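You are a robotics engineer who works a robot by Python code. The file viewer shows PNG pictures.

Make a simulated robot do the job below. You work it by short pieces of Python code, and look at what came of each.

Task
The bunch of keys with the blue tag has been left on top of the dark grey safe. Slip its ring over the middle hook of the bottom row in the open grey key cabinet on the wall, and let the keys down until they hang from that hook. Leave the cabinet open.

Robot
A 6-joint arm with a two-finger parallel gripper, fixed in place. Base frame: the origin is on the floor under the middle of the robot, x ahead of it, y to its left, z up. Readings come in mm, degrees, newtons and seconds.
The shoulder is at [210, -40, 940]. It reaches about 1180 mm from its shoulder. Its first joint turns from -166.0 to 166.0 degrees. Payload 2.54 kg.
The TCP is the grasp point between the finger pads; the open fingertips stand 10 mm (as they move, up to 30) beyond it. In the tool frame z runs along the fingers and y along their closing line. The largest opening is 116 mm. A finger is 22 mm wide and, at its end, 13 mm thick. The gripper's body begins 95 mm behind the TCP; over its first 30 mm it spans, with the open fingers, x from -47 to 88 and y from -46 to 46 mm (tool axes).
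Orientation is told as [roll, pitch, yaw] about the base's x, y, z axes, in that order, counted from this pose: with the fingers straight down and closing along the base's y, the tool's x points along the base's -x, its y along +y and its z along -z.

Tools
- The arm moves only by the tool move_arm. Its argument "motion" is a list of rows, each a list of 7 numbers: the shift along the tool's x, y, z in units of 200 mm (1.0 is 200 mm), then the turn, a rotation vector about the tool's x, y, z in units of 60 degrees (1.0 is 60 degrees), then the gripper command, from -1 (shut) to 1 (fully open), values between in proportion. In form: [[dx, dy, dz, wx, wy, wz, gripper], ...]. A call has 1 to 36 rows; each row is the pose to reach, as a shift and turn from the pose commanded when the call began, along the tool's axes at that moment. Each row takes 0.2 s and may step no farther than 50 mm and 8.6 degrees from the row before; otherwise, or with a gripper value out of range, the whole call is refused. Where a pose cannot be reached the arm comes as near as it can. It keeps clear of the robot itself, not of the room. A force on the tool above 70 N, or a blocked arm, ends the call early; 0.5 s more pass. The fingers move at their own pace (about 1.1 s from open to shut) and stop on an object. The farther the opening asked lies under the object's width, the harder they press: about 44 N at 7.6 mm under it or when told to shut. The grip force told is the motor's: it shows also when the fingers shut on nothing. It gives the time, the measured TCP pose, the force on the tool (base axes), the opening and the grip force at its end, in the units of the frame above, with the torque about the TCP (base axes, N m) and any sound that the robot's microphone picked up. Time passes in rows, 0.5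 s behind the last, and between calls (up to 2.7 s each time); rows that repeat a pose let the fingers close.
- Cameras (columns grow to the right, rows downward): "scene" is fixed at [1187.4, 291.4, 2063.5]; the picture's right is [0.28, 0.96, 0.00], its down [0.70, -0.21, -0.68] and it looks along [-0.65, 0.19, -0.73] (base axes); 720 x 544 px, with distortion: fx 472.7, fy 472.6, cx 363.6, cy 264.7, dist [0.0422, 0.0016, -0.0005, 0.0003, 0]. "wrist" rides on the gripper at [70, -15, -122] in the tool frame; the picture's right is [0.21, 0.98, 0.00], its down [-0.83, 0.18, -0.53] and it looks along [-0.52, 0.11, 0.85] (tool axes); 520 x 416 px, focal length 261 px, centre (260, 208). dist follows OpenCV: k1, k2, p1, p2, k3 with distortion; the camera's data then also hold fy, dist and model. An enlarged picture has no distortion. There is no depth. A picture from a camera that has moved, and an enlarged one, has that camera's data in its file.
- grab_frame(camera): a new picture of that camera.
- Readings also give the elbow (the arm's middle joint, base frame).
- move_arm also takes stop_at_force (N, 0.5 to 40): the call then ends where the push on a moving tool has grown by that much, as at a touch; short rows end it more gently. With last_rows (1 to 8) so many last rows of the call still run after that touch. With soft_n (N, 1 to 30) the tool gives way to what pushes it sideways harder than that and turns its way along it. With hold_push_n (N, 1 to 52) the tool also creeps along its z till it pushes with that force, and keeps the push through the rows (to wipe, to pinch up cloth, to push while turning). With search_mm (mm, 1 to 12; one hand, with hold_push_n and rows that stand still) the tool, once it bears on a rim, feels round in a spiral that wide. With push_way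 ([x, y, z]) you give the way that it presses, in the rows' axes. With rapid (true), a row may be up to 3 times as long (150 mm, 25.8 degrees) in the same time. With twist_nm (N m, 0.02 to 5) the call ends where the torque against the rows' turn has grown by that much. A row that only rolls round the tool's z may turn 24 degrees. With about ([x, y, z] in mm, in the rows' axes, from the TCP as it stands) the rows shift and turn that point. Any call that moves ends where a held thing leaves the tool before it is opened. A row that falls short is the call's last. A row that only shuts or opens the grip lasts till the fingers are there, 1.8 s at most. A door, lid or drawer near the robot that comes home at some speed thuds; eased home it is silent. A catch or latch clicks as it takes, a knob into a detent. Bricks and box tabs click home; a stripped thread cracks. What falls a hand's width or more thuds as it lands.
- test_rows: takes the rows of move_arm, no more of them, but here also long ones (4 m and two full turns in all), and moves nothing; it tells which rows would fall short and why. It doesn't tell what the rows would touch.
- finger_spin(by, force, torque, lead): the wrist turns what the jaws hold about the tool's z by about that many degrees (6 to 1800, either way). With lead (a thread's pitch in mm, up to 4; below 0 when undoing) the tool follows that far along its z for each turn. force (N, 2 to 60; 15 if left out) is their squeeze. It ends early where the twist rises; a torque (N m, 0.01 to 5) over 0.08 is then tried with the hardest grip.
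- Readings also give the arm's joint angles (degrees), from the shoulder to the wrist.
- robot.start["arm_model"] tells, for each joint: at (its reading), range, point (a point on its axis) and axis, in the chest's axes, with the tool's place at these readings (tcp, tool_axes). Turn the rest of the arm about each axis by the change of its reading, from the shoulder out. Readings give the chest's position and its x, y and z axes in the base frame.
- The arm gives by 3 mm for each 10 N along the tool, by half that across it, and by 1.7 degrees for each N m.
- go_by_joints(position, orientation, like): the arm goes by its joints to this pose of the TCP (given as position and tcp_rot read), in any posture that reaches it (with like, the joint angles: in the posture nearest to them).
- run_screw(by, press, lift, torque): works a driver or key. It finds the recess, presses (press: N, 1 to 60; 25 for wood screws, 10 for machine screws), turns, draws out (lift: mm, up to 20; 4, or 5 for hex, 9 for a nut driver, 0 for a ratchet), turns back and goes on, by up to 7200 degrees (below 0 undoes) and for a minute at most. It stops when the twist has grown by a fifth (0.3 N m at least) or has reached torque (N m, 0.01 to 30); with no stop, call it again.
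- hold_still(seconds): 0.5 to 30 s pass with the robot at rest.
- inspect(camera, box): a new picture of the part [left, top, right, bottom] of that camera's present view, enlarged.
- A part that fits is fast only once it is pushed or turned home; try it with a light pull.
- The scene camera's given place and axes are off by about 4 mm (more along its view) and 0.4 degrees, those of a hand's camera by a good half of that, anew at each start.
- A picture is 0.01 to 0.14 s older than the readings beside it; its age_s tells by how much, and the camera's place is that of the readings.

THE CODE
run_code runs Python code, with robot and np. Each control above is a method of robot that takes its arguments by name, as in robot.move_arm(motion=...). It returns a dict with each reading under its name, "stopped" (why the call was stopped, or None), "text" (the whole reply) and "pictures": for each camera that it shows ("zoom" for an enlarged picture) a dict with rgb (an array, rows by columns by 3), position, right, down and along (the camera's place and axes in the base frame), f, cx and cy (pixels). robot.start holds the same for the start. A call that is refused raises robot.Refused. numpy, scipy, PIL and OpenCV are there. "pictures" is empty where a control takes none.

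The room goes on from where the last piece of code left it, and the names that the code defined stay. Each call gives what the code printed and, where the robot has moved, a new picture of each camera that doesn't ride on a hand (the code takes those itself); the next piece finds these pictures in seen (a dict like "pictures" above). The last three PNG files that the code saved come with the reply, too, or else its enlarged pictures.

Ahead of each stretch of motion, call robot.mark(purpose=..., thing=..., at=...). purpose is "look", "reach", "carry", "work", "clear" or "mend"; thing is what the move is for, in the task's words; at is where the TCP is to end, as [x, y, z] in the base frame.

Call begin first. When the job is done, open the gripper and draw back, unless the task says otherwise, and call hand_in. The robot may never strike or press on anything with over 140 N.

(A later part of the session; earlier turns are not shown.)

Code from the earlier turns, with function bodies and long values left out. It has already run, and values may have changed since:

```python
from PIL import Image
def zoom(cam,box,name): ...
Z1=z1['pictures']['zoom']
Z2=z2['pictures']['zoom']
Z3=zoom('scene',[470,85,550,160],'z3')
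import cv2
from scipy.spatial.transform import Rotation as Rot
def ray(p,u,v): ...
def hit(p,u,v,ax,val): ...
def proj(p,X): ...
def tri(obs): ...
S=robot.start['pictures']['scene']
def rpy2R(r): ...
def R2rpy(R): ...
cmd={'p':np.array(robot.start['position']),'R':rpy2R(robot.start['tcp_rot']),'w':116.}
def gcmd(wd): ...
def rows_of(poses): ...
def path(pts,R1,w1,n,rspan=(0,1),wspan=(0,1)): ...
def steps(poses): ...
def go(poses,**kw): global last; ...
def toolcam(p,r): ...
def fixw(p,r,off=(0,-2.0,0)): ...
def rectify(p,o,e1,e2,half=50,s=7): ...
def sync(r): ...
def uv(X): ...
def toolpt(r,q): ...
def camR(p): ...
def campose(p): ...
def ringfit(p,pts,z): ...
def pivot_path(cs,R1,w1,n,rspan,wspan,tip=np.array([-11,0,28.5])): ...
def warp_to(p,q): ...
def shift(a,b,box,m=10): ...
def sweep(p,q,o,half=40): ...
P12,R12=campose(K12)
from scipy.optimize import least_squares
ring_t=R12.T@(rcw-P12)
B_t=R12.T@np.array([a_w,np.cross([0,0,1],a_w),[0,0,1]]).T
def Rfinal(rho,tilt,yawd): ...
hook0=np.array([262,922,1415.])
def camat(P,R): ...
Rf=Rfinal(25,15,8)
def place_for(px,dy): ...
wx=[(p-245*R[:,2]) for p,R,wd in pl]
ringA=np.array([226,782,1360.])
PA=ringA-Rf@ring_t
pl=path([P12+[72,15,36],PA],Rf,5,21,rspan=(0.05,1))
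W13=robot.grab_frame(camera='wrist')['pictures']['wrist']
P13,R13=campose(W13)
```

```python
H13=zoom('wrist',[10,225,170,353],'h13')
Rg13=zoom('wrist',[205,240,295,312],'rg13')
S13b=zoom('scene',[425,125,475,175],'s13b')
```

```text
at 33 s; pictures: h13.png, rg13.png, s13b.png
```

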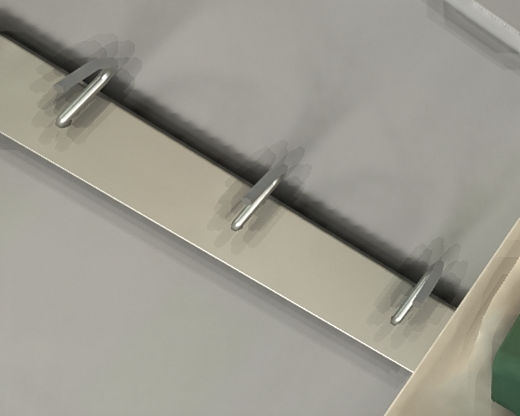

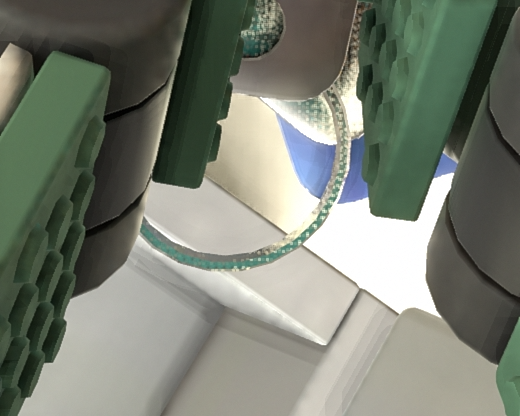

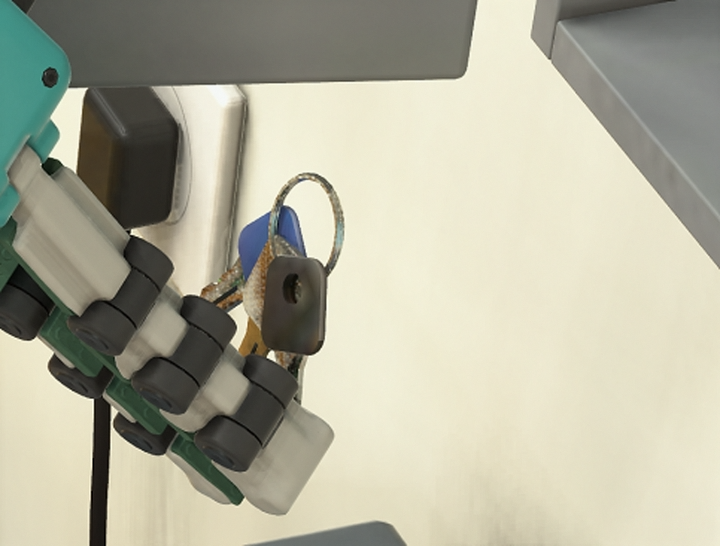

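```python
np.set_printoptions(precision=1,suppress=True)
def planehit(p,u,v,o,n):
    c,d=ray(p,u,v); return c+d*((o-c)@n)/(d@n)
def ring_in_tool(K,pts):
    P,R=campose(K); n=R@B_t[:,2]; o=P+R@ring_t
    X=np.array([planehit(K,u,v,o,n) for u,v in pts]); A=R@B_t[:,:2]
    s=least_squares(lambda c:np.linalg.norm(X-(o+A@c[:2]),axis=1)-c[2],[0,0,12.6]); s2=least_squares(lambda c:np.linalg.norm(X-(o+A@c),axis=1)-12.65,[0,0])
    print('free',s.x,'fixed r',s2.x,s2.fun); return R.T@(o+A@s2.x-P)
rt13=ring_in_tool(Rg13,[(146,230),(180,254),(228,262),(280,249),(320,217),(340,170),(339,120),(331,97)]); print(rt13,ring_t)
ring13=P13+R13@rt13; print(ring13)
corr=[(Z1,(345,341),np.array([149.0,663.5,1125.6])),(Z1,(316,303),np.array([135.7,660.25,1130.0])),(S13b,(307,228),ring13)]
def adj(p,x):
    q=dict(p); Rr=Rot.from_rotvec(x[3:],degrees=True).as_matrix(); q['position']=np.array(p['position'])+x[:3]
    for k in('right','down','along'): q[k]=Rr@np.array(p[k])
    return q
def res(x):
    o=[]
    for p,(u,v),X in corr:
        c,d=ray(adj(p,x),u,v); o+=list(np.cross(X-c,d)/1.0)
    return np.r_[o,x[:3]/4,x[3:]/0.4]
sx=least_squares(res,np.zeros(6)); xs=sx.x; print(np.round(xs,2).tolist(),sx.fun)
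Z3a=adj(Z3,xs); Z2a=adj(Z2,xs); Sa=adj(S,xs)
print('root3',tri([(Z3a,405,264),(H13,397,320)]))
print('root4',tri([(Z3a,484,347),(H13,237,225)]))
print('tip5',tri([(Z3a,492,481),(H13,60,87)]))
print('left floor corner',tri([(Z3a,58,302),(Rg13,326,343)]))
print('left outer corner',tri([(Z3a,54,326),(Rg13,360,289)]))
print('floor back left',tri([(Z3a,191,278),(Rg13,222,310)]))
print('right bottom',tri([(Z2a,303,513),(W13,2,100)]))
```

```text
free [ 0.1 -0.5 12.4] fixed r [-0.1 -0.7] [-0.2 -0.1 -0.1  0.   0.2  0.  -0.2 -0.2]
[-47.3   0.5  -2.7] [-47.4   1.3  -2.8]
[ 225.8  784.2 1359.6]
[-1.93, -1.64, -5.04, -0.62, 0.21, -0.0] [-0.1 -0.1  0.1 -0.6 -1.3  0.2  1.   1.5 -0.3 -0.5 -0.4 -1.3 -1.5  0.5
 -0. ]
root3 (array([ 257.2,  944.4, 1437.8]), [16.67, 16.67])
root4 (array([ 312.9,  945. , 1438.5]), [16.07, 16.07])
tip5 (array([ 369.5,  921.4, 1427.7]), [15.68, 15.68])
left floor corner (array([ 162.4,  878.4, 1362.1]), [0.7, 0.7])
left outer corner (array([ 161.6,  879. , 1351.3]), [0.87, 0.87])
floor back left (array([ 162.8,  932. , 1363.2]), [0.19, 0.19])
right bottom (array([ 437.4,  876.6, 1355.3]), [3.74, 3.74])
at 33 s; pictures: none, as the robot has not moved
```

```python
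yb=929
print('scene roots',[hit(Z3a,u,v,1,yb) for u,v in ((255,114),(328,187),(405,264),(484,347))])
print('wrist roots',[hit(H13,u,v,1,yb) for u,v in ((397,320),(237,225),(62,122))])
print('right inner floor corner',hit(W13,20,140,1,932))
Image.fromarray(zoom('wrist',[150,300,260,388],'h13b')['rgb']).save('h13b.png')
```

```text
scene roots [array([ 187.4,  929. , 1442.3]), array([ 241.,  929., 1443.]), array([ 294.3,  929. , 1443.7]), array([ 346.3,  929. , 1443.2])]
wrist roots [array([ 247.4,  929. , 1447.6]), array([ 301.4,  929. , 1447.9]), array([ 355.2,  929. , 1448.4])]
right inner floor corner [ 439.7  932.  1365.4]
at 33 s; pictures: h13b.png
```

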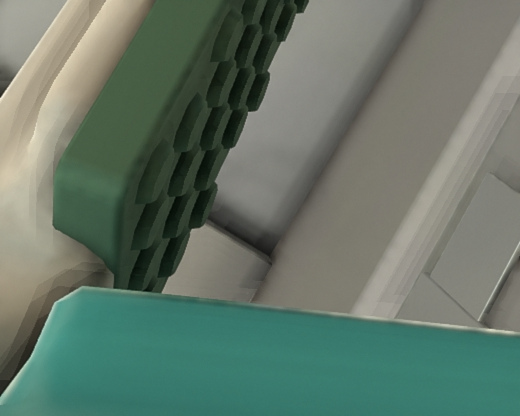

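```python
print('root2',tri([(Z3a,328,187),(H13,397,320)]))
print('root3',tri([(Z3a,405,264),(H13,237,225)]))
print('root4',tri([(Z3a,484,347),(H13,62,122)]))
print('tip4',tri([(Z3a,409,391),(H13,60,87)]))
Zh=adj(zoom('scene',[502,118,522,136],'zh'),xs)
Hh=zoom('wrist',[65,262,115,302],'hh')
xh=301.3
im=rectify(Zh,np.array([xh,915,1435.]),np.array([0,1.,0]),np.array([0,0,-1.]),half=30,s=12); Image.fromarray(im).save('rect.png')
for (u,v) in ((405,264),(398,268),(387,305),(378,317),(364,323),(347,322),(331,307)): print('   mid',hit(Z3a,u,v,0,xh))
```

```text
root2 (array([ 247.6,  924.8, 1446.9]), [0.31, 0.31])
root3 (array([ 300.7,  924.7, 1447.4]), [0.55, 0.55])
root4 (array([ 353.4,  923.8, 1447.8]), [0.55, 0.55])
tip4 (array([ 353.4,  900. , 1436.4]), [0.36, 0.36])
   mid [ 301.3  924.  1448.5]
   mid [ 301.3  921.7 1447.5]
   mid [ 301.3  920.9 1433.9]
   mid [ 301.3  918.6 1429.9]
   mid [ 301.3  913.8 1428.5]
   mid [ 301.3  907.1 1430.1]
   mid [ 301.3  899.7 1437.1]
at 33 s; pictures: zh.png, hh.png, rect.png
```

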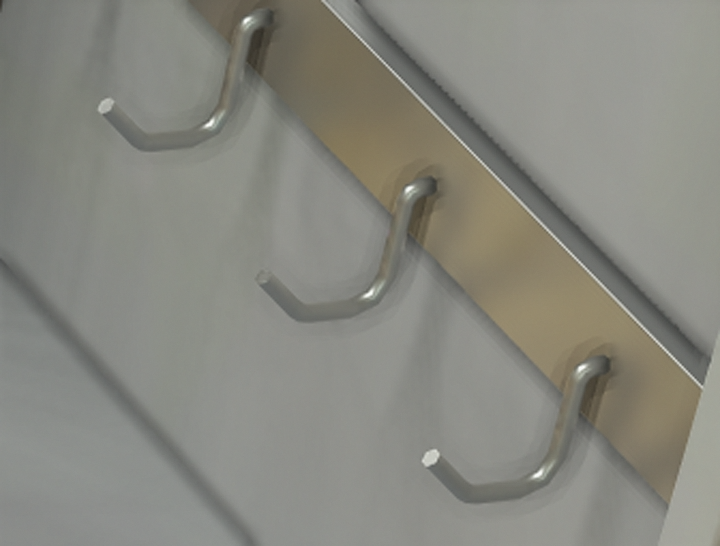

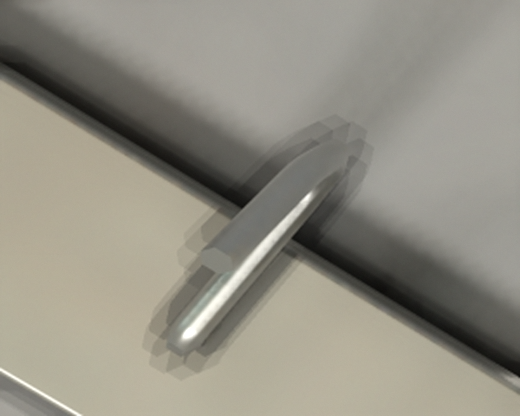

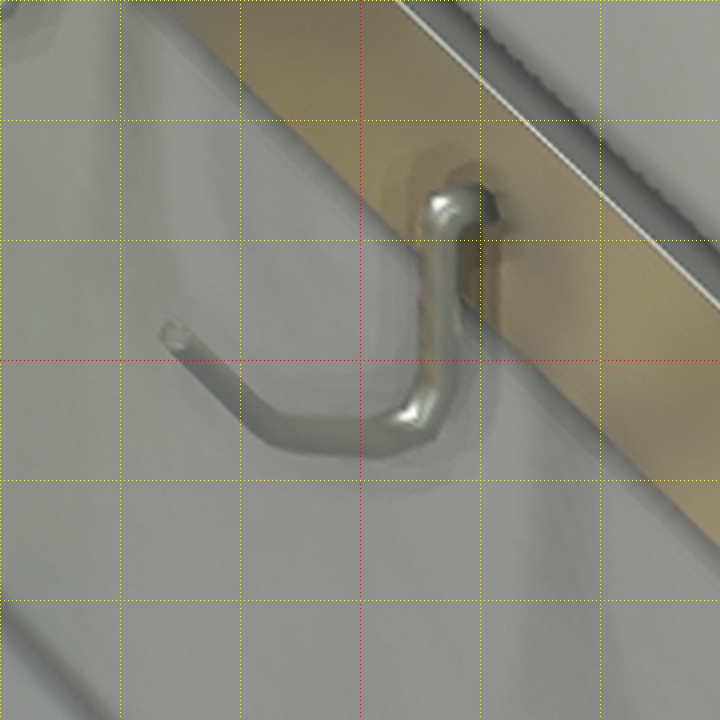

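```python
print('tip3',tri([(Zh,263,277),(Hh,215,260)]))
ring_t=rt13
u_t=B_t@np.array([np.cos(np.radians(31)),-np.sin(np.radians(31)),0])
Rh=Rfinal(29,29,3); print('u',Rh@u_t*100,'n',Rh@B_t[:,2]*100,'z',Rh[:,2]*100)
tipH=np.array([301.0,899.7,1436.8])
def fing(P,R,wd):
    pts=[]
    for s_ in(-1,1):
        for x in np.linspace(-11,11,5):
            for y in(wd/2,wd/2+14):
                for z in(28.5,18,8): pts.append([x,s_*y,z])
        for x in(-13,13):
            for z in(10,0,-25,-50): pts.append([x,s_*(wd/2+21),z])
    return P+np.array(pts)@R.T
def keys(P,R):
    return np.array([P+R@(ring_t+B_t@np.array([-56.5*np.cos(np.radians(a)),56.5*np.sin(np.radians(a)),h])) for a,h in((0,1),(31,-1.2),(62,-3.6))])
def lipdist(X):
    dy=np.maximum(878-X[:,1],0); dz=np.maximum(np.maximum(X[:,2]-1363.5,1351-X[:,2]),0); return np.hypot(dy,dz).min()
top_t=ring_t+11.8*u_t
Pend=np.array([301,912.5,1430.2])-Rh@top_t
print('end: ring',Pend+Rh@ring_t,'fingers to floor',lipdist(fing(Pend,Rh,14)),'keys',keys(Pend,Rh),'wrist',Pend-245*Rh[:,2])
open_t=ring_t+2.8*u_t
Ppre=tipH+13*np.array([0,-0.85,0.52])-Rh@open_t
cmd['p'],cmd['R']=P13.copy(),R13
pl=path([(P13+Ppre)/2+[6,-10,12],Ppre],Rh,5,10,rspan=(0,0.85)); print(steps(pl),Ppre)
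for p,R,wd in pl: print(p+R@ring_t,round(lipdist(fing(p,R,9)),1),round(lipdist(keys(p,R)),1),p-245*R[:,2])
print(robot.test_rows(motion=rows_of(pl+[(Pend,Rh,5)]))['text'])
```

```text
tip3 (array([ 300.8,  899.9, 1436.4]), [0.23, 0.23])
u [ 0.9 48.6 87.4] n [  4.6 -87.3  48.5] z [ 25.3  48.7 -83.6]
end: ring [ 300.9  906.8 1419.9] fingers to floor 5.2548475850881 keys [[ 329.5  883.4 1377.2]
 [ 300.3  880.4 1369.9]
 [ 271.2  885.4 1376.7]] wrist [ 260.8  749.9 1606.2]
(np.float64(20.08342218073707), np.float64(2.2379657594141475)) [ 323.   849.6 1422.6]
[ 230.4  787.9 1365.5] 92.5 107.5 [ 213.3  592.7 1515.6]
[ 237.7  793.8 1374.6] 86.0 100.3 [ 218.3  602.2 1529.1]
[ 246.9  801.8 1385.9] 78.7 91.8 [ 224.4  615.  1545.8]
[ 257.1  811.9 1398.1] 70.1 82.7 [ 231.   630.8 1563.8]
[ 267.4  824.3 1409.5] 60.7 71.7 [ 237.5  649.5 1581.2]
[ 277.   839.  1419.1] 51.7 59.5 [ 243.3  670.7 1596.5]
[ 285.4  854.6 1426.6] 44.2 48.1 [ 248.   692.6 1609.2]
[ 292.4  869.  1432.6] 36.7 39.9 [ 252.3  712.1 1618.9]
[ 297.7  880.2 1437.8] 33.1 34.4 [ 257.5  723.3 1624.2]
[ 301.   887.3 1441.1] 33.0 32.5 [ 260.9  730.4 1627.5]
would fall short: row 4, 5, 6, 7, 8, 9, 10, 11 (row 4: the arm is stretched; short by 4.0 mm and 0.0 degrees; no clear posture reaches the last pose from here)
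at 33 s; pictures: scene
```

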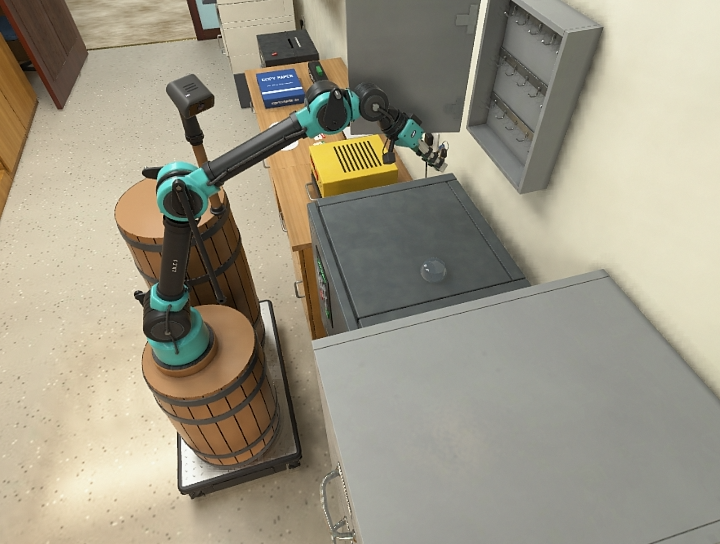

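```python
F13=zoom('wrist',[60,160,210,280],'f13')
im=np.hstack([rectify(W13,np.array([330,y,1400.]),np.array([1.,0,0]),np.array([0,0,-1.]),half=60,s=6) for y in (878,932)])
Image.fromarray(im).save('rect.png')
Image.fromarray(rectify(Hh,np.array([301,912,1432.]),np.array([1.,0,0]),np.array([0,0,-1.]),half=20,s=14)).save('rect2.png')
Sh=np.array([210,-40,940.])
cmd['p'],cmd['R']=P13.copy(),R13
for rho,tau,yw in ((31,0,0),(31,-6,0),(45,0,0),(50,0,0),(55,0,0),(60,0,0),(60,8,0),(70,10,0)):
    R=Rfinal(rho,tau,yw); P=np.array([301,910,1428.])-R@ring_t
    print(rho,tau,yw,round(np.linalg.norm(P-245*R[:,2]-Sh)),P-245*R[:,2],robot.test_rows(motion=rows_of([(P,R,5)]))['text'][:150])
```

```text
31 0 0 925 [ 249.7  684.5 1514.3] would fall short: row 1 (row 1: the arm is stretched; short by 15.0 mm and 2.0 degrees; no clear posture reaches the last pose from here; it does with
31 -6 0 904 [ 249.7  676.7 1490.3] every row is in reach
45 0 0 916 [ 230.3  684.5 1499.4] every row is in reach
50 0 0 911 [ 224.4  684.5 1492.9] every row is in reach
55 0 0 907 [ 219.   684.5 1486. ] every row is in reach
60 0 0 903 [ 214.3  684.5 1478.6] every row is in reach
60 8 0 929 [ 214.3  693.7 1509.5] would fall short: row 1 (row 1: the arm is stretched; short by 21.0 mm and 4.0 degrees; no clear posture reaches the last pose from here; it does with
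70 10 0 924 [ 206.8  694.  1501.4] would fall short: row 1 (row 1: the arm is stretched; short by 8.0 mm and 2.0 degrees; no clear posture reaches the last pose from here; it does with
at 33 s; pictures: scene, f13.png, rect.png, rect2.png
```

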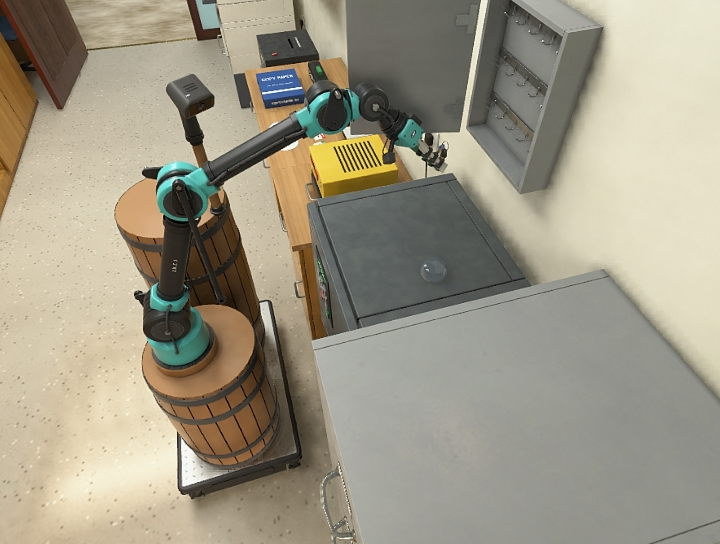

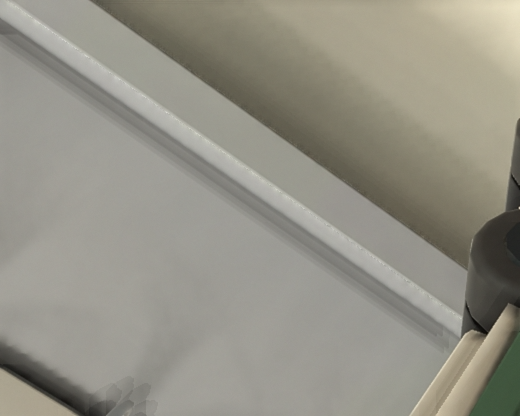

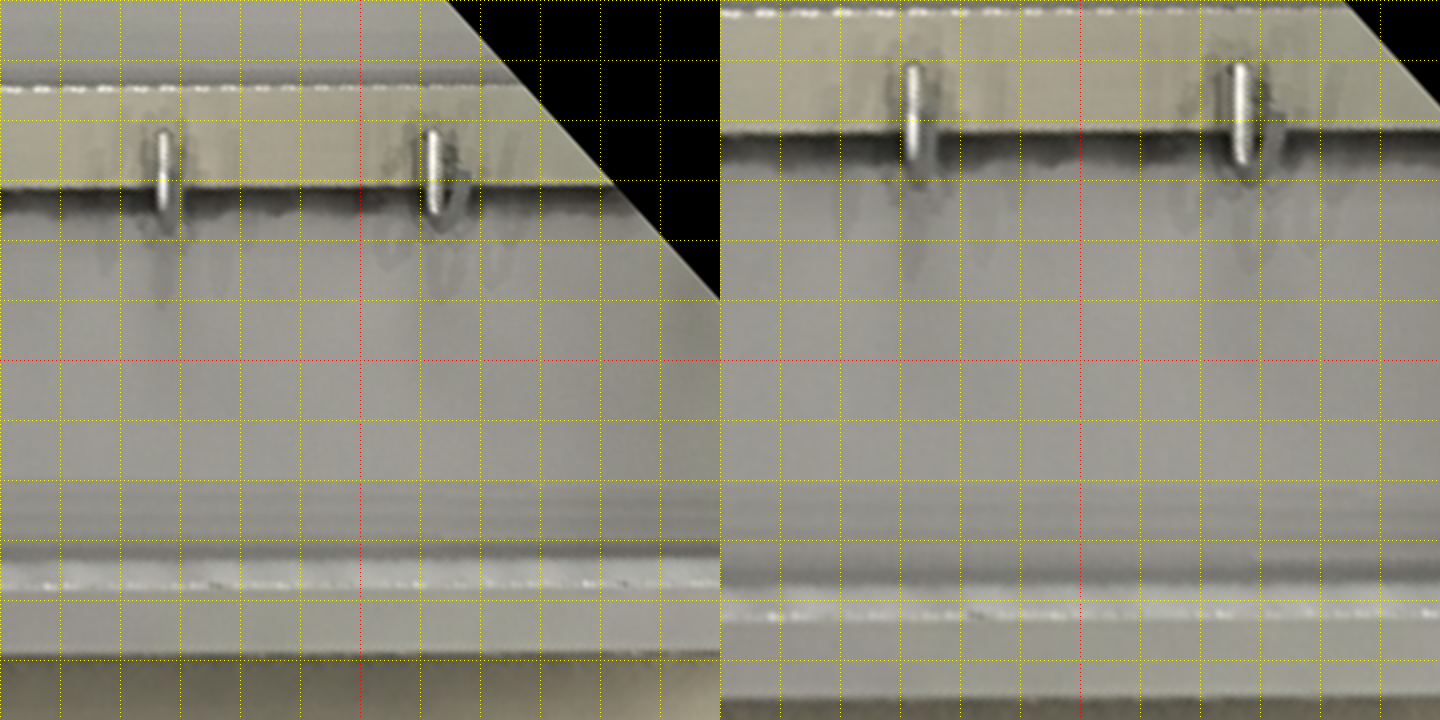

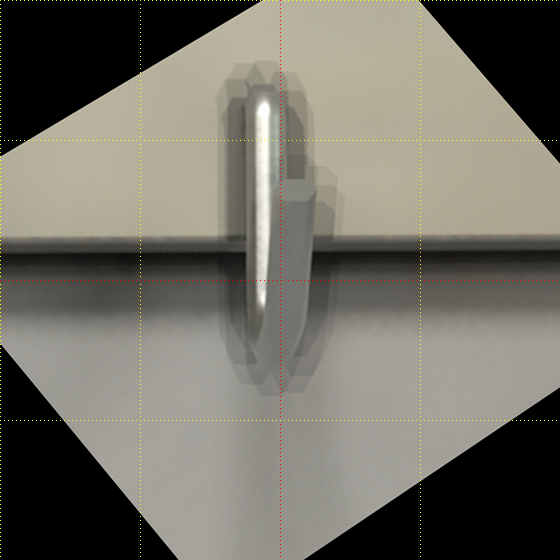

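```python
prof=np.array([[899.9,1436.4],[908,1428.3],[916.5,1427.5],[920.5,1430],[921.5,1435],[921.5,1447],[926,1447.4]])
pp=np.vstack([np.linspace(a,b,8) for a,b in zip(prof,prof[1:])])
def hookpts(x): return np.c_[np.full(len(pp),x),pp]
def fing(P,R,wd):
    pts=[]
    for s_ in(-1,1):
        for x in np.linspace(-11,11,9):
            for y in np.linspace(wd/2,wd/2+13.5,5):
                for z in np.linspace(28.3,3,10): pts.append([x,s_*y,z])
        for x in(-13,-6,0,6,13):
            for z,rad in((1,8.5),(-23,9.5),(-48,11)):
                for t in np.linspace(0,2*np.pi,12): pts.append([x,s_*(wd/2+4.5+rad+rad*np.cos(t)),z+rad*np.sin(t)])
    return P+np.array(pts)@R.T
def lipdist(X):
    dy=np.maximum(878-X[:,1],0); dz=np.maximum(X[:,2]-1362.3,1351-X[:,2]); return np.where((dy==0),dz,np.hypot(dy,np.maximum(dz,0))).min()
def hd(X,x): return np.linalg.norm(X[:,None]-hookpts(x)[None],axis=2).min()-1.5
way=[(300.6,886,1431.5),(300.6,900,1431),(300.6,905,1427),(300.6,910,1422),(300.6,910.5,1416.7)]
for rho,tau,yw in ((56,2,6),(56,4,10),(58,5,10)):
    R=Rfinal(rho,tau,yw); print(rho,tau,yw)
    for q in way:
        P=np.array(q)-R@ring_t; F_=fing(P,R,9)
        print('  ',q,'reach',round(np.linalg.norm(P-245*R[:,2]-Sh)),'floor',round(lipdist(F_),1),'hook4',round(hd(F_,353.6),1),'back',round(932-F_[:,1].max(),1),'keys floor',round(lipdist(keys(P,R)),1))
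    F_=fing(P,R,14); print('   open: floor',round(lipdist(F_),1),'hook4',round(hd(F_,353.6),1),'wrist',P-245*R[:,2])
    print(robot.test_rows(motion=rows_of([(np.array(q)-R@ring_t,R,5) for q in way]))['text'][:200])
```

```text
56 2 6
   (300.6, 886, 1431.5) reach 891 floor 18.4 hook4 13.7 back 36.7 keys floor 12.9
   (300.6, 900, 1431) reach 901 floor 17.9 hook4 7.7 back 22.7 keys floor 12.4
   (300.6, 905, 1427) reach 903 floor 13.9 hook4 10.6 back 17.7 keys floor 8.4
   (300.6, 910, 1422) reach 904 floor 8.9 hook4 11.1 back 12.7 keys floor 3.4
   (300.6, 910.5, 1416.7) reach 901 floor 3.6 hook4 13.4 back 12.2 keys floor -1.9
   open: floor 1.5 hook4 11.2 wrist [ 241.4  679.6 1481.1]
every row is in reach
56 4 10
   (300.6, 886, 1431.5) reach 895 floor 18.8 hook4 12.0 back 33.7 keys floor 12.9
   (300.6, 900, 1431) reach 906 floor 18.3 hook4 7.6 back 19.7 keys floor 12.4
   (300.6, 905, 1427) reach 907 floor 14.3 hook4 8.5 back 14.7 keys floor 8.4
   (300.6, 910, 1422) reach 908 floor 9.3 hook4 8.5 back 9.7 keys floor 3.4
   (300.6, 910.5, 1416.7) reach 905 floor 4.0 hook4 11.8 back 9.2 keys floor -1.9
   open: floor 1.9 hook4 9.5 wrist [ 257.3  678.4 1488.9]
every row is in reach
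58 5 10
   (300.6, 886, 1431.5) reach 896 floor 20.6 hook4 10.8 back 33.6 keys floor 12.7
   (300.6, 900, 1431) reach 907 floor 20.1 hook4 6.0 back 19.6 keys floor 12.2
   (300.6, 905, 1427) reach 908 floor 16.1 hook4 7.3 back 14.6 keys floor 8.2
   (300.6, 910, 1422) reach 909 floor 11.1 hook4 7.3 back 9.6 keys floor 3.2
   (300.6, 910.5, 1416.7) reach 906 floor 5.8 hook4 10.5 back 9.1 keys floor -2.1
   open: floor 3.7 hook4 8.2 wrist [ 255.2  679.1 1489.8]
every row is in reach
at 33 s; pictures: scene
```

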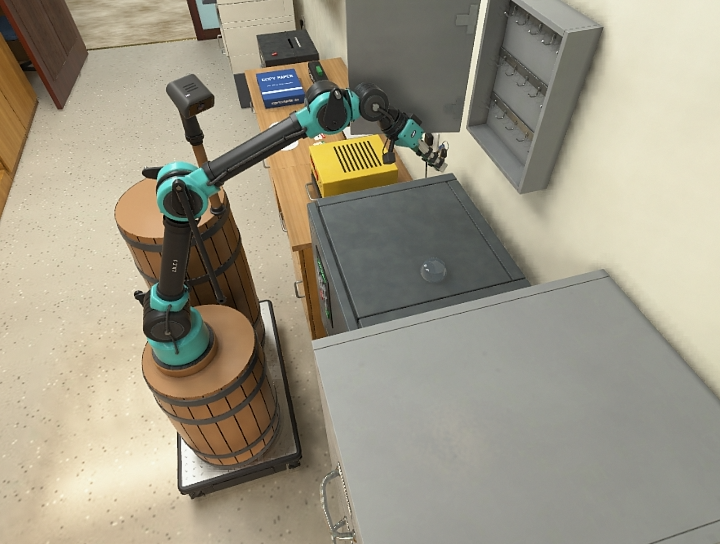

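```python
Rh=Rfinal(56,3,7)
cmd['p'],cmd['R']=P13.copy(),R13
Ppre=np.array(way[0])-Rh@ring_t
rg=[np.array([272,828,1414.]),np.array(way[0])]
pl=pivot_path(rg,Rh,5,10,(0,0.85),(0,1),ring_t); print(steps(pl))
for p,R,wd in pl: print(p+R@ring_t,round(lipdist(fing(p,R,9)),1),round(lipdist(keys(p,R)),1),p-245*R[:,2])
t=robot.test_rows(motion=rows_of(pl))['text']; print(t)
assert 'every row' in t and min(lipdist(keys(p,R)) for p,R,_ in pl)>9
robot.mark(purpose='carry',thing='bunch of keys with the blue tag, to the middle hook of the bottom row',at=[float(x) for x in Ppre])
r14=go(pl)
W14=zoom('wrist',[160,210,340,354],'w14')
P14,R14=campose(W14); print(P14,R2rpy(R14),Ppre,R2rpy(Rh),'ring',P14+R14@ring_t)
S14=zoom('scene',[470,100,540,153],'s14')
Image.fromarray(rectify(W14,np.array([301,900,1430.]),np.array([1.,0,0]),np.array([0,0,-1.]),half=30,s=12)).save('rect.png')
```

```text
(np.float64(22.0560492793715), np.float64(5.077785262366992))
[ 230.5  787.7 1365.7] 91.3 105.9 [ 211.3  587.6 1509.1]
[ 237.9  793.2 1375.2] 82.9 96.1 [ 213.2  589.2 1512. ]
[ 247.2  800.7 1386.9] 73.6 84.5 [ 216.   591.8 1514.6]
[ 257.5  810.3 1399.1] 63.4 72.2 [ 219.6  596.1 1515.8]
[ 267.9  822.3 1410.1] 54.0 58.5 [ 223.8  602.9 1514.4]
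[ 277.4  836.6 1418.5] 40.6 44.2 [ 228.2  612.5 1509.7]
[ 285.5  852.  1424.1] 28.6 27.9 [ 232.5  624.  1502.5]
[ 292.3  866.6 1427.7] 22.0 14.6 [ 237.   635.9 1496. ]
[ 297.4  878.5 1430.1] 17.8 11.5 [ 242.1  647.8 1498.4]
[ 300.6  886.  1431.5] 18.6 12.9 [ 245.3  655.3 1499.8]
every row is in reach
t: 35.6
position: [337.4, 864.1, 1409.5]
tcp_rot: [-66.1, -25.6, 145.7]
force: [-0.7, 0.2, -0.1]
wrist_torque: [0.0, -0.05, -0.01]
gripper_width: 8.5
grip_force: 30.8
joint angles: [-87.0, 33.7, 0.0, 61.1, -41.8, 29.2, -16.6]
elbow: [221.9, 205.7, 1312.2]
joints allow a turn about the tool's z of: [190.0, -150.0]
chest position: [210.2, 1.2, 939.0]
chest axes: [[1.0, -0.0001, -0.0005], [0.0001, 1.0, -0.002], [0.0005, 0.002, 1.0]]
[ 337.1  865.1 1411.3] [-66.1 -25.5 145.8] [ 337.2  864.2 1410.8] [-66.3 -25.3 145.6] ring [ 300.5  886.8 1432.2]
at 36 s; pictures: scene, w14.png, s14.png, rect.png
```

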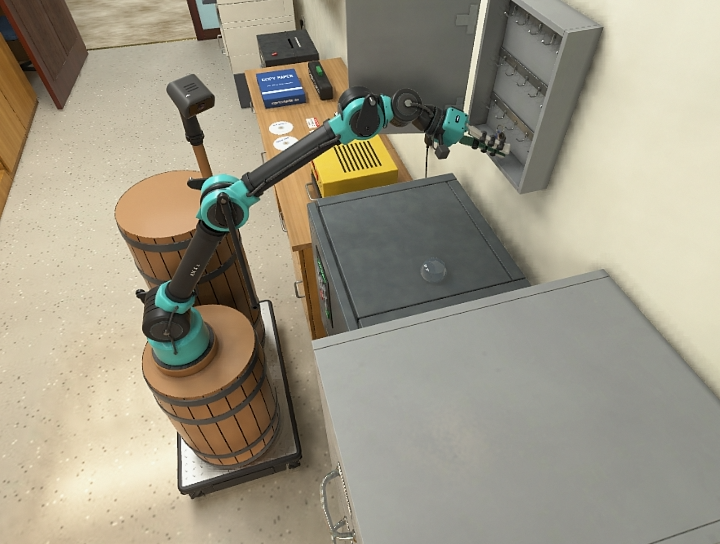

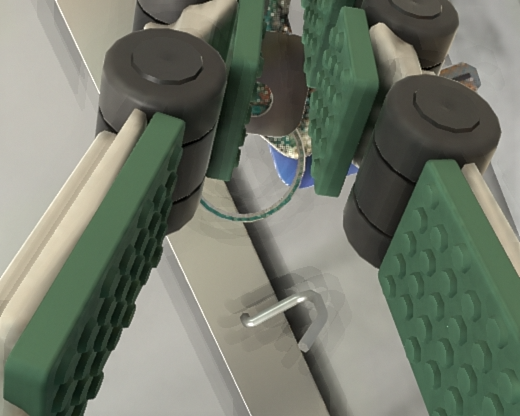

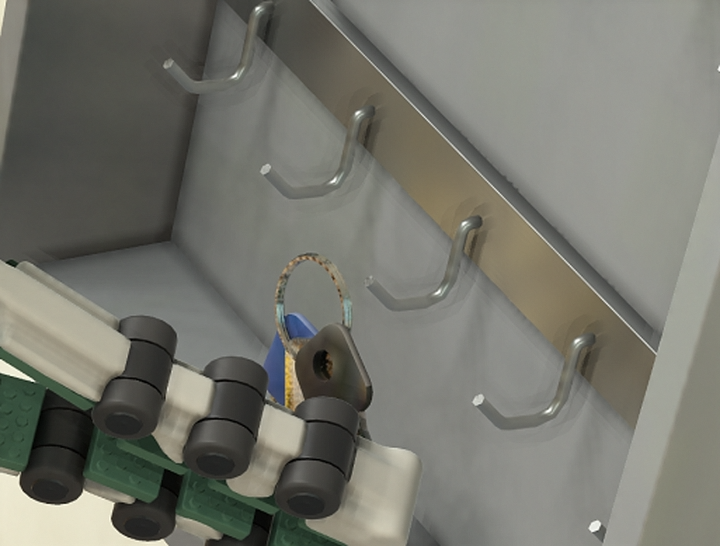

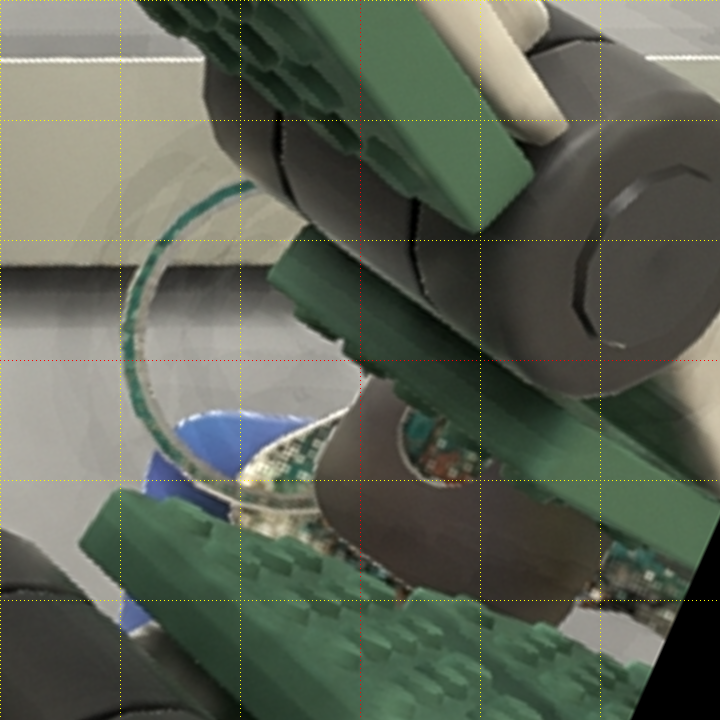

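```python
S14a=adj(S14,xs)
print('root2',tri([(W14,246,319),(H13,397,320),(S14a,367,110)]))
print('tip2',tri([(W14,303,346),(S14a,265,170)]),'pred px',proj(W14,[247.6,899.9,1436.0]))
rt14=ring_in_tool(W14,[(203,201),(220,214),(247,218),(273,211),(294,191),(302,165),(297,136)]); print(rt14,ring_t)
rg14=P14+R14@rt14; print('ring',rg14,'pred px',proj(S14a,rg14),'tip3 pred',proj(S14a,[300.8,899.9,1436.4]))
im=S14['rgb'].copy(); A=R14@B_t[:,:2]
for t in np.linspace(0,6.28,40):
    u,v=proj(S14a,rg14+12.55*A@[np.cos(t),np.sin(t)]); cv2.circle(im,(int(round(u)),int(round(v))),1,(255,0,0),-1)
for X in hookpts(300.8):
    u,v=proj(S14a,X); cv2.circle(im,(int(round(u)),int(round(v))),1,(255,0,0),-1)
Image.fromarray(im[190:430,240:540]).resize((1200,960),Image.LANCZOS).save('ov.png')
print('ring by both',tri([(S14a,313,304),(W14,*proj(W14,rg14))]))
```

```text
root2 (array([ 247.4,  925.2, 1447.3]), [0.46, 0.62, 0.18])
tip2 (array([ 247.7,  900. , 1436.5]), [0.42, 0.42]) pred px [305.6 343.7]
free [ 0.3  0.5 12.4] fixed r [0.1 0.3] [-0.2  0.  -0.1  0.1  0.1 -0.1 -0.2]
[-47.3   0.8  -2.7] [-47.3   0.5  -2.7]
ring [ 300.3  886.7 1432. ] pred px [312.5 306.6] tip3 pred [368.2 281.9]
ring by both (array([ 300. ,  887. , 1432.2]), [0.31, 0.31])
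at 36 s; pictures: ov.png
```

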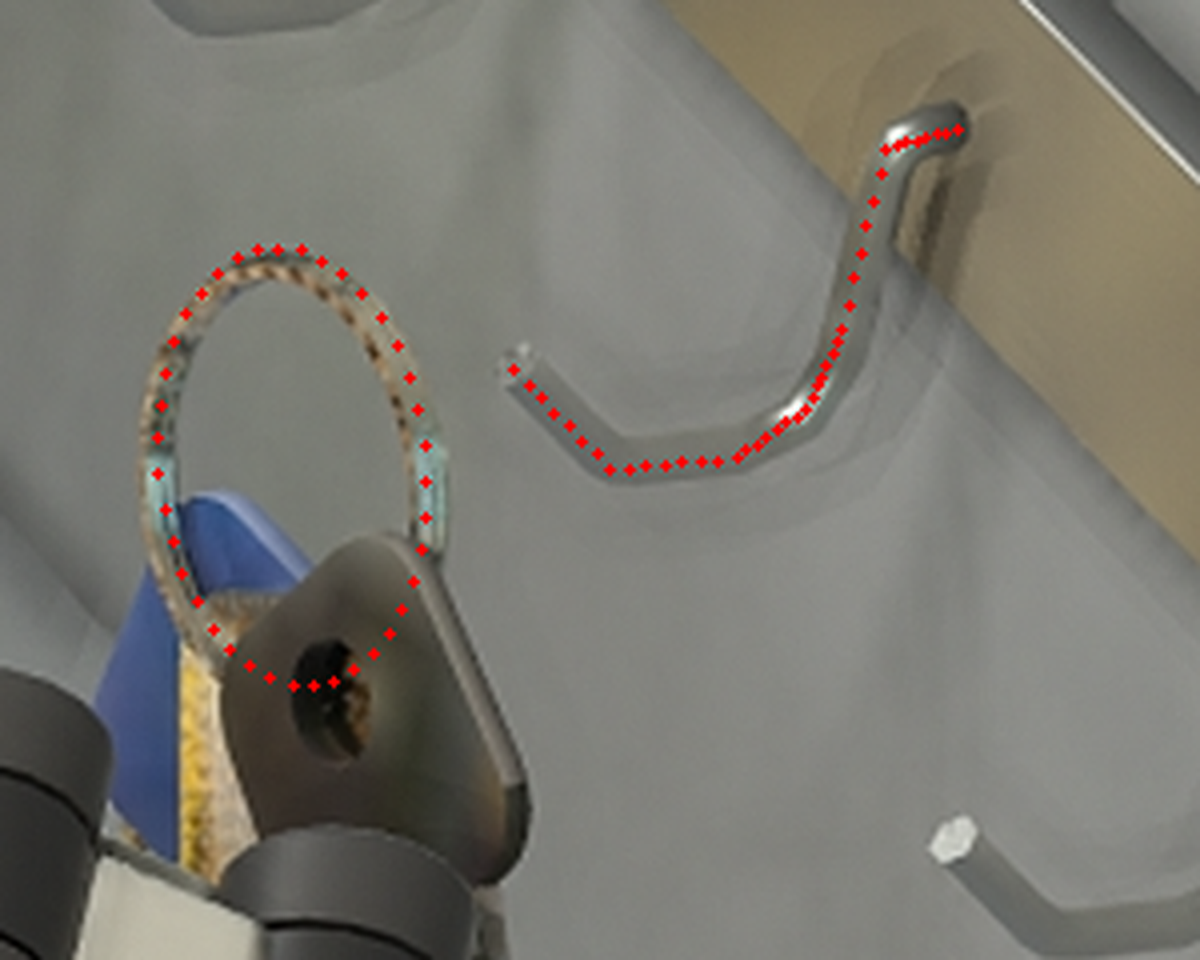

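```python
ring_t=(rt13+rt14)/2
cmd['p'],cmd['R']=P14.copy(),R14
ws=[(301,890.5,1432),(301,895,1432),(301,899.5,1431.3),(301,903.5,1429.3),(301,907,1426.5),(301,909.5,1423.8),(301,910.8,1421.6),(301,911,1420.2),(301,911,1419.4)]
pl=[(np.array(q)-R14@ring_t,R14,5) for q in ws]
t=robot.test_rows(motion=rows_of(pl))['text']; print(t); assert 'every row' in t
robot.mark(purpose='carry',thing='ring of the keys, over the middle hook of the bottom row',at=[float(x) for x in pl[-1][0]])
r15=go(pl,stop_at_force=2.5)
W15=zoom('wrist',[200,210,350,330],'w15')
P15,R15=campose(W15); print(P15,R2rpy(R15),'ring',P15+R15@ring_t,'keys',keys(P15,R15))
S15=zoom('scene',[488,118,538,156],'s15')
Image.fromarray(rectify(W15,np.array([301,912,1395.]),np.array([1.,0,0]),np.array([0,0,-1.]),half=50,s=8)).save('rect.png')
```

```text
every row is in reach
t: 37.5
position: [338.1, 888.0, 1398.9]
tcp_rot: [-66.3, -25.7, 145.8]
force: [-0.1, 0.7, -0.6]
wrist_torque: [-0.03, -0.03, 0.01]
gripper_width: 8.5
grip_force: 31.8
joint angles: [-87.2, 38.4, 0.0, 59.4, -42.2, 29.2, -16.1]
elbow: [225.1, 235.0, 1287.0]
joints allow a turn about the tool's z of: [190.0, -150.0]
chest position: [210.2, 1.3, 939.0]
chest axes: [[1.0, 0.0, -0.0005], [0.0, 1.0, -0.002], [0.0005, 0.002, 1.0]]
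[ 336.5  889.7 1400.1] [-66.4 -25.7 145.8] ring [ 299.8  911.2 1421. ] keys [[ 346.5  914.5 1389.3]
 [ 323.4  913.  1369.7]
 [ 293.6  911.4 1364.8]]
at 38 s; pictures: scene, w15.png, s15.png, rect.png
```

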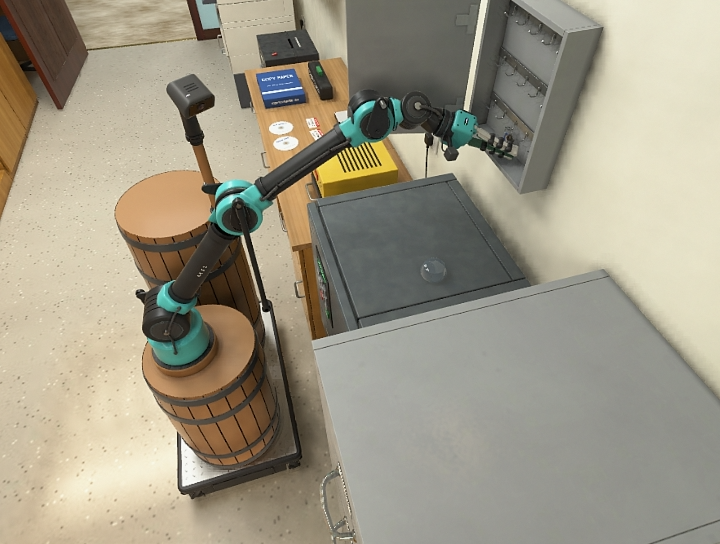

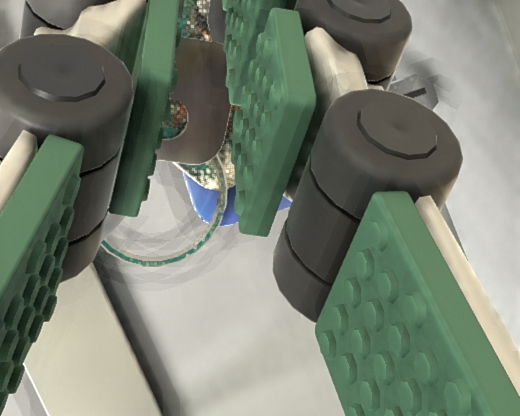

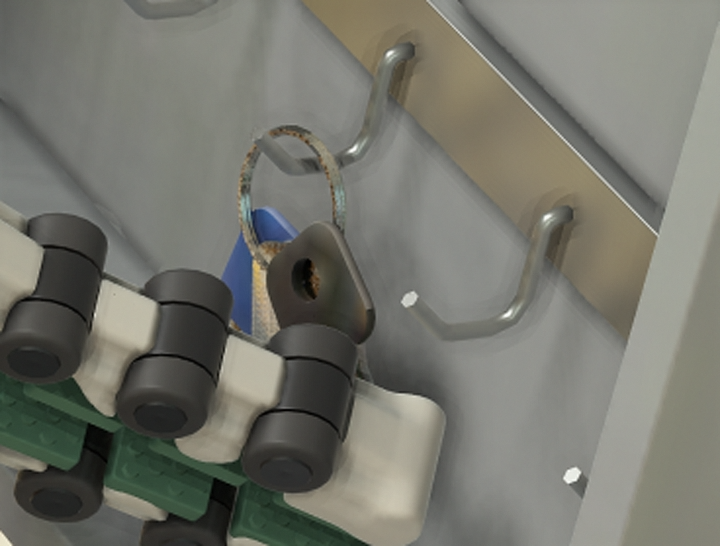

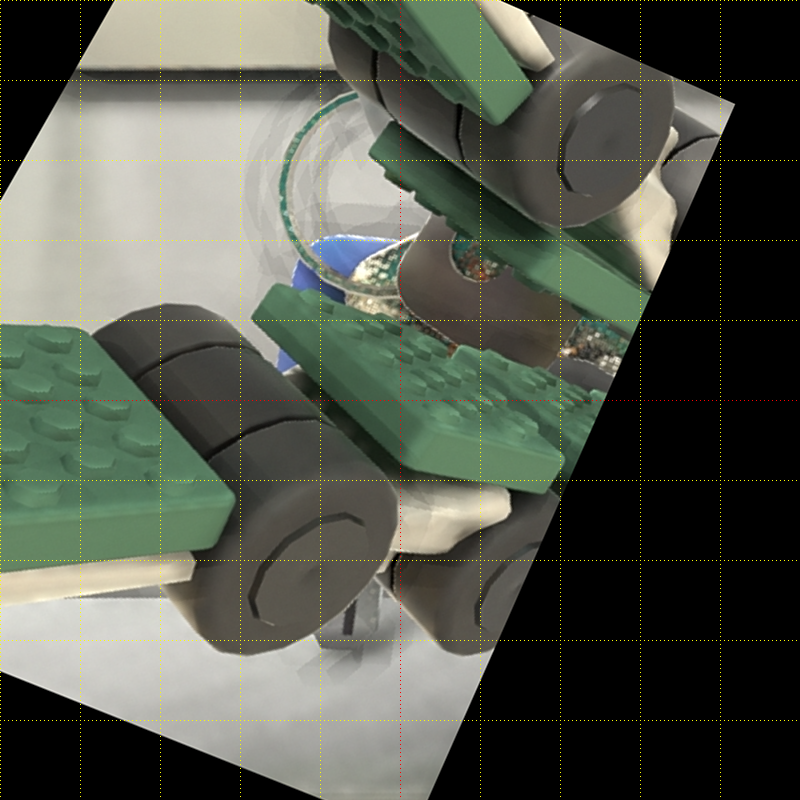

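```python
cmd['p'],cmd['R']=P15.copy(),R15
print('floor junction',hit(W15,447,225,1,932))
pl=[(P15+np.array([0.9*min(1,i/3),0,-0.6*i]),R15,5) for i in range(1,11)]
robot.mark(purpose='carry',thing='ring of the keys, down onto the middle hook',at=[float(x) for x in P15+[0.9,0,-4.3]])
r16=go(pl,stop_at_force=1.5)
W16=zoom('wrist',[200,210,350,330],'w16')
P16,R16=campose(W16); print(P16,R2rpy(R16),'ring',P16+R16@ring_t,'keys',keys(P16,R16))
S16=zoom('scene',[488,118,538,156],'s16')
T16=zoom('wrist',[295,215,355,263],'t16')
```

```text
floor junction [ 257.   932.  1364.7]
t: 38.6
position: [338.5, 888.0, 1398.8]
tcp_rot: [-66.2, -25.7, 145.8]
force: [-0.3, 0.2, -0.2]
wrist_torque: [-0.04, -0.01, 0.01]
gripper_width: 8.5
grip_force: 31.4
joint angles: [-87.1, 38.3, 0.0, 59.4, -42.2, 29.2, -16.2]
elbow: [225.1, 235.0, 1287.0]
joints allow a turn about the tool's z of: [190.0, -150.0]
chest position: [210.2, 1.3, 939.0]
chest axes: [[1.0, 0.0, -0.0005], [0.0, 1.0, -0.002], [0.0005, 0.002, 1.0]]
stopped in row 3: the force on the tool changed by as much as was asked; the commanded pose now lies on the row's line, as far along as the tool got
[ 336.8  889.7 1399.9] [-66.3 -25.7 145.8] ring [ 300.2  911.2 1420.9] keys [[ 346.8  914.5 1389.1]
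 [ 323.7  912.9 1369.5]
 [ 293.9  911.4 1364.6]]
at 39 s; pictures: scene, w16.png, s16.png, t16.png
```

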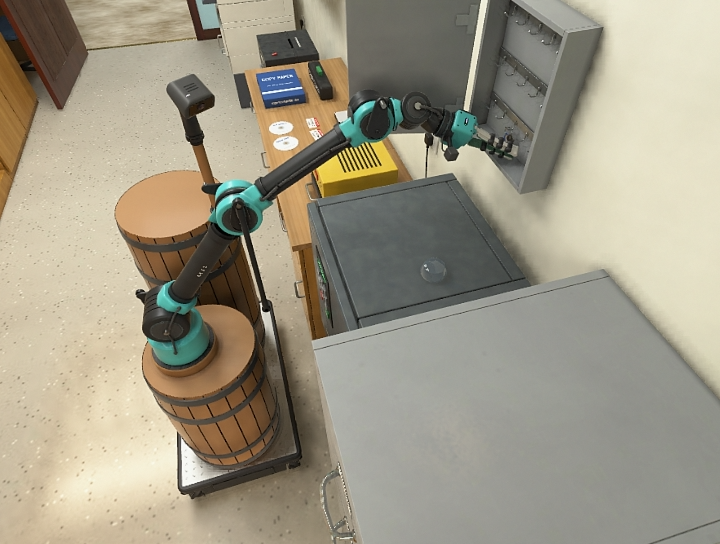

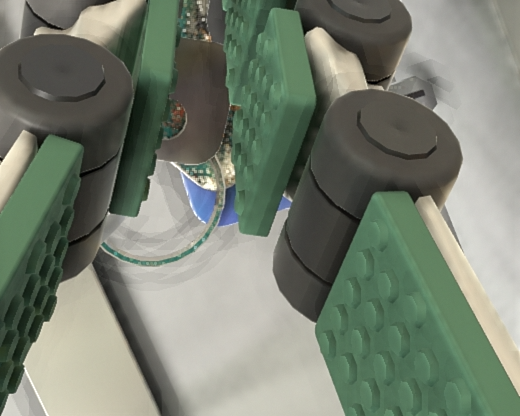

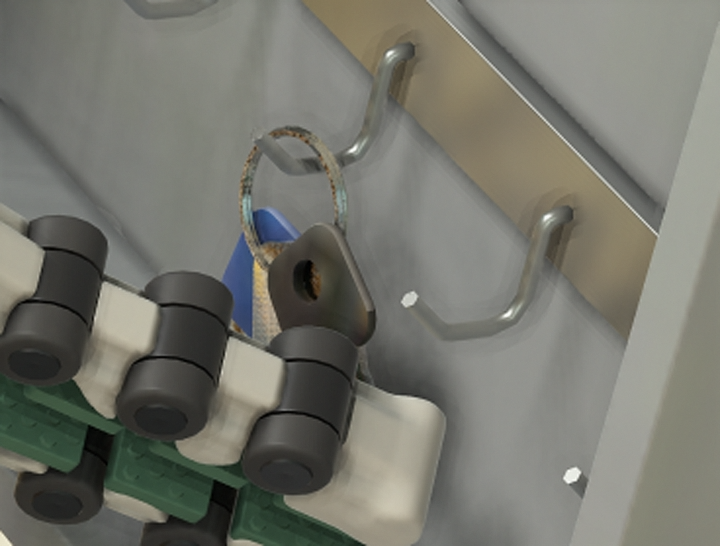

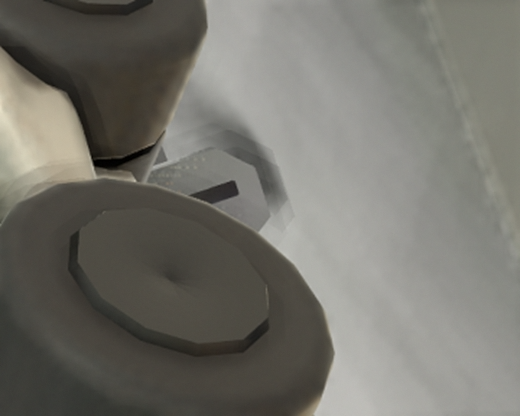

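```python
Wf16=zoom('wrist',[150,190,400,390],'wf16')
def prof_z(p,y,x0,x1,z0,z1):
    zs=np.arange(z0,z1,0.1); xs_=np.arange(x0,x1,0.5); A,B=np.meshgrid(xs_,zs)
    X=np.stack([A,np.full_like(A,y),B],-1)-p['position']; zz=X@p['along']
    g=cv2.remap(cv2.cvtColor(p['rgb'],cv2.COLOR_RGB2GRAY).astype('f4'),(p['cx']-.5+p['f']*(X@p['right'])/zz).astype('f4'),(p['cy']-.5+p['f']*(X@p['down'])/zz).astype('f4'),cv2.INTER_CUBIC).mean(1)
    d=np.gradient(cv2.GaussianBlur(g[:,None],(0,0),2)[:,0]); return round(zs[np.argmax(d)],2),round(zs[np.argmin(d)],2)
for nm,p in (('H13',H13),('W14',W14),('W16',Wf16)):
    print(nm,p['position'],'rail lower edge',prof_z(p,926,258,275,1431,1442),'rail top',prof_z(p,926,258,275,1451,1461))
print('floor junction',prof_z(Wf16,932,245,265,1358,1370),prof_z(F13,932,300,340,1358,1370))
rt16=ring_in_tool(W16,[(104,245),(128,259),(160,263),(194,251),(217,222),(224,190),(217,158)]); rg16=P16+R16@rt16; print(rt16,rg16)
S16a=adj(S16,xs); im=S16['rgb'].copy(); A=R16@B_t[:,:2]
im=cv2.resize(im,None,fx=4,fy=4,interpolation=cv2.INTER_CUBIC)
for t in np.linspace(0,6.28,40):
    u,v=proj(S16a,rg16+12.55*A@[np.cos(t),np.sin(t)])*4; cv2.circle(im,(int(u),int(v)),3,(255,0,0),-1)
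for X in hookpts(300.8):
    u,v=proj(S16a,X)*4; cv2.circle(im,(int(u),int(v)),3,(0,0,255),-1)
Image.fromarray(im[100:1200,700:1800]).save('ov.png')
Image.fromarray(rectify(Wf16,np.array([301,912,1400.]),np.array([1.,0,0]),np.array([0,0,-1.]),half=60,s=8)).save('rect.png')
```

```text
H13 [ 274.   625.4 1385.8] rail lower edge (np.float64(1437.1), np.float64(1431.4)) rail top (np.float64(1456.3), np.float64(1456.9))
W14 [ 352.5  727.1 1438.2] rail lower edge (np.float64(1437.8), np.float64(1431.9)) rail top (np.float64(1457.2), np.float64(1457.8))
W16 [ 352.1  751.5 1426.3] rail lower edge (np.float64(1437.3), np.float64(1432.4)) rail top (np.float64(1456.6), np.float64(1457.2))
floor junction (np.float64(1365.1), np.float64(1363.3)) (np.float64(1366.7), np.float64(1362.6))
free [ 0.1 -0.1 12.9] fixed r [0.2 0.1] [ 0.2 -0.  -0.1  0.1 -0.1 -0.   0.2]
[-47.5   0.8  -2.9] [ 299.9  911.2 1420.9]
at 39 s; pictures: wf16.png, ov.png, rect.png
```

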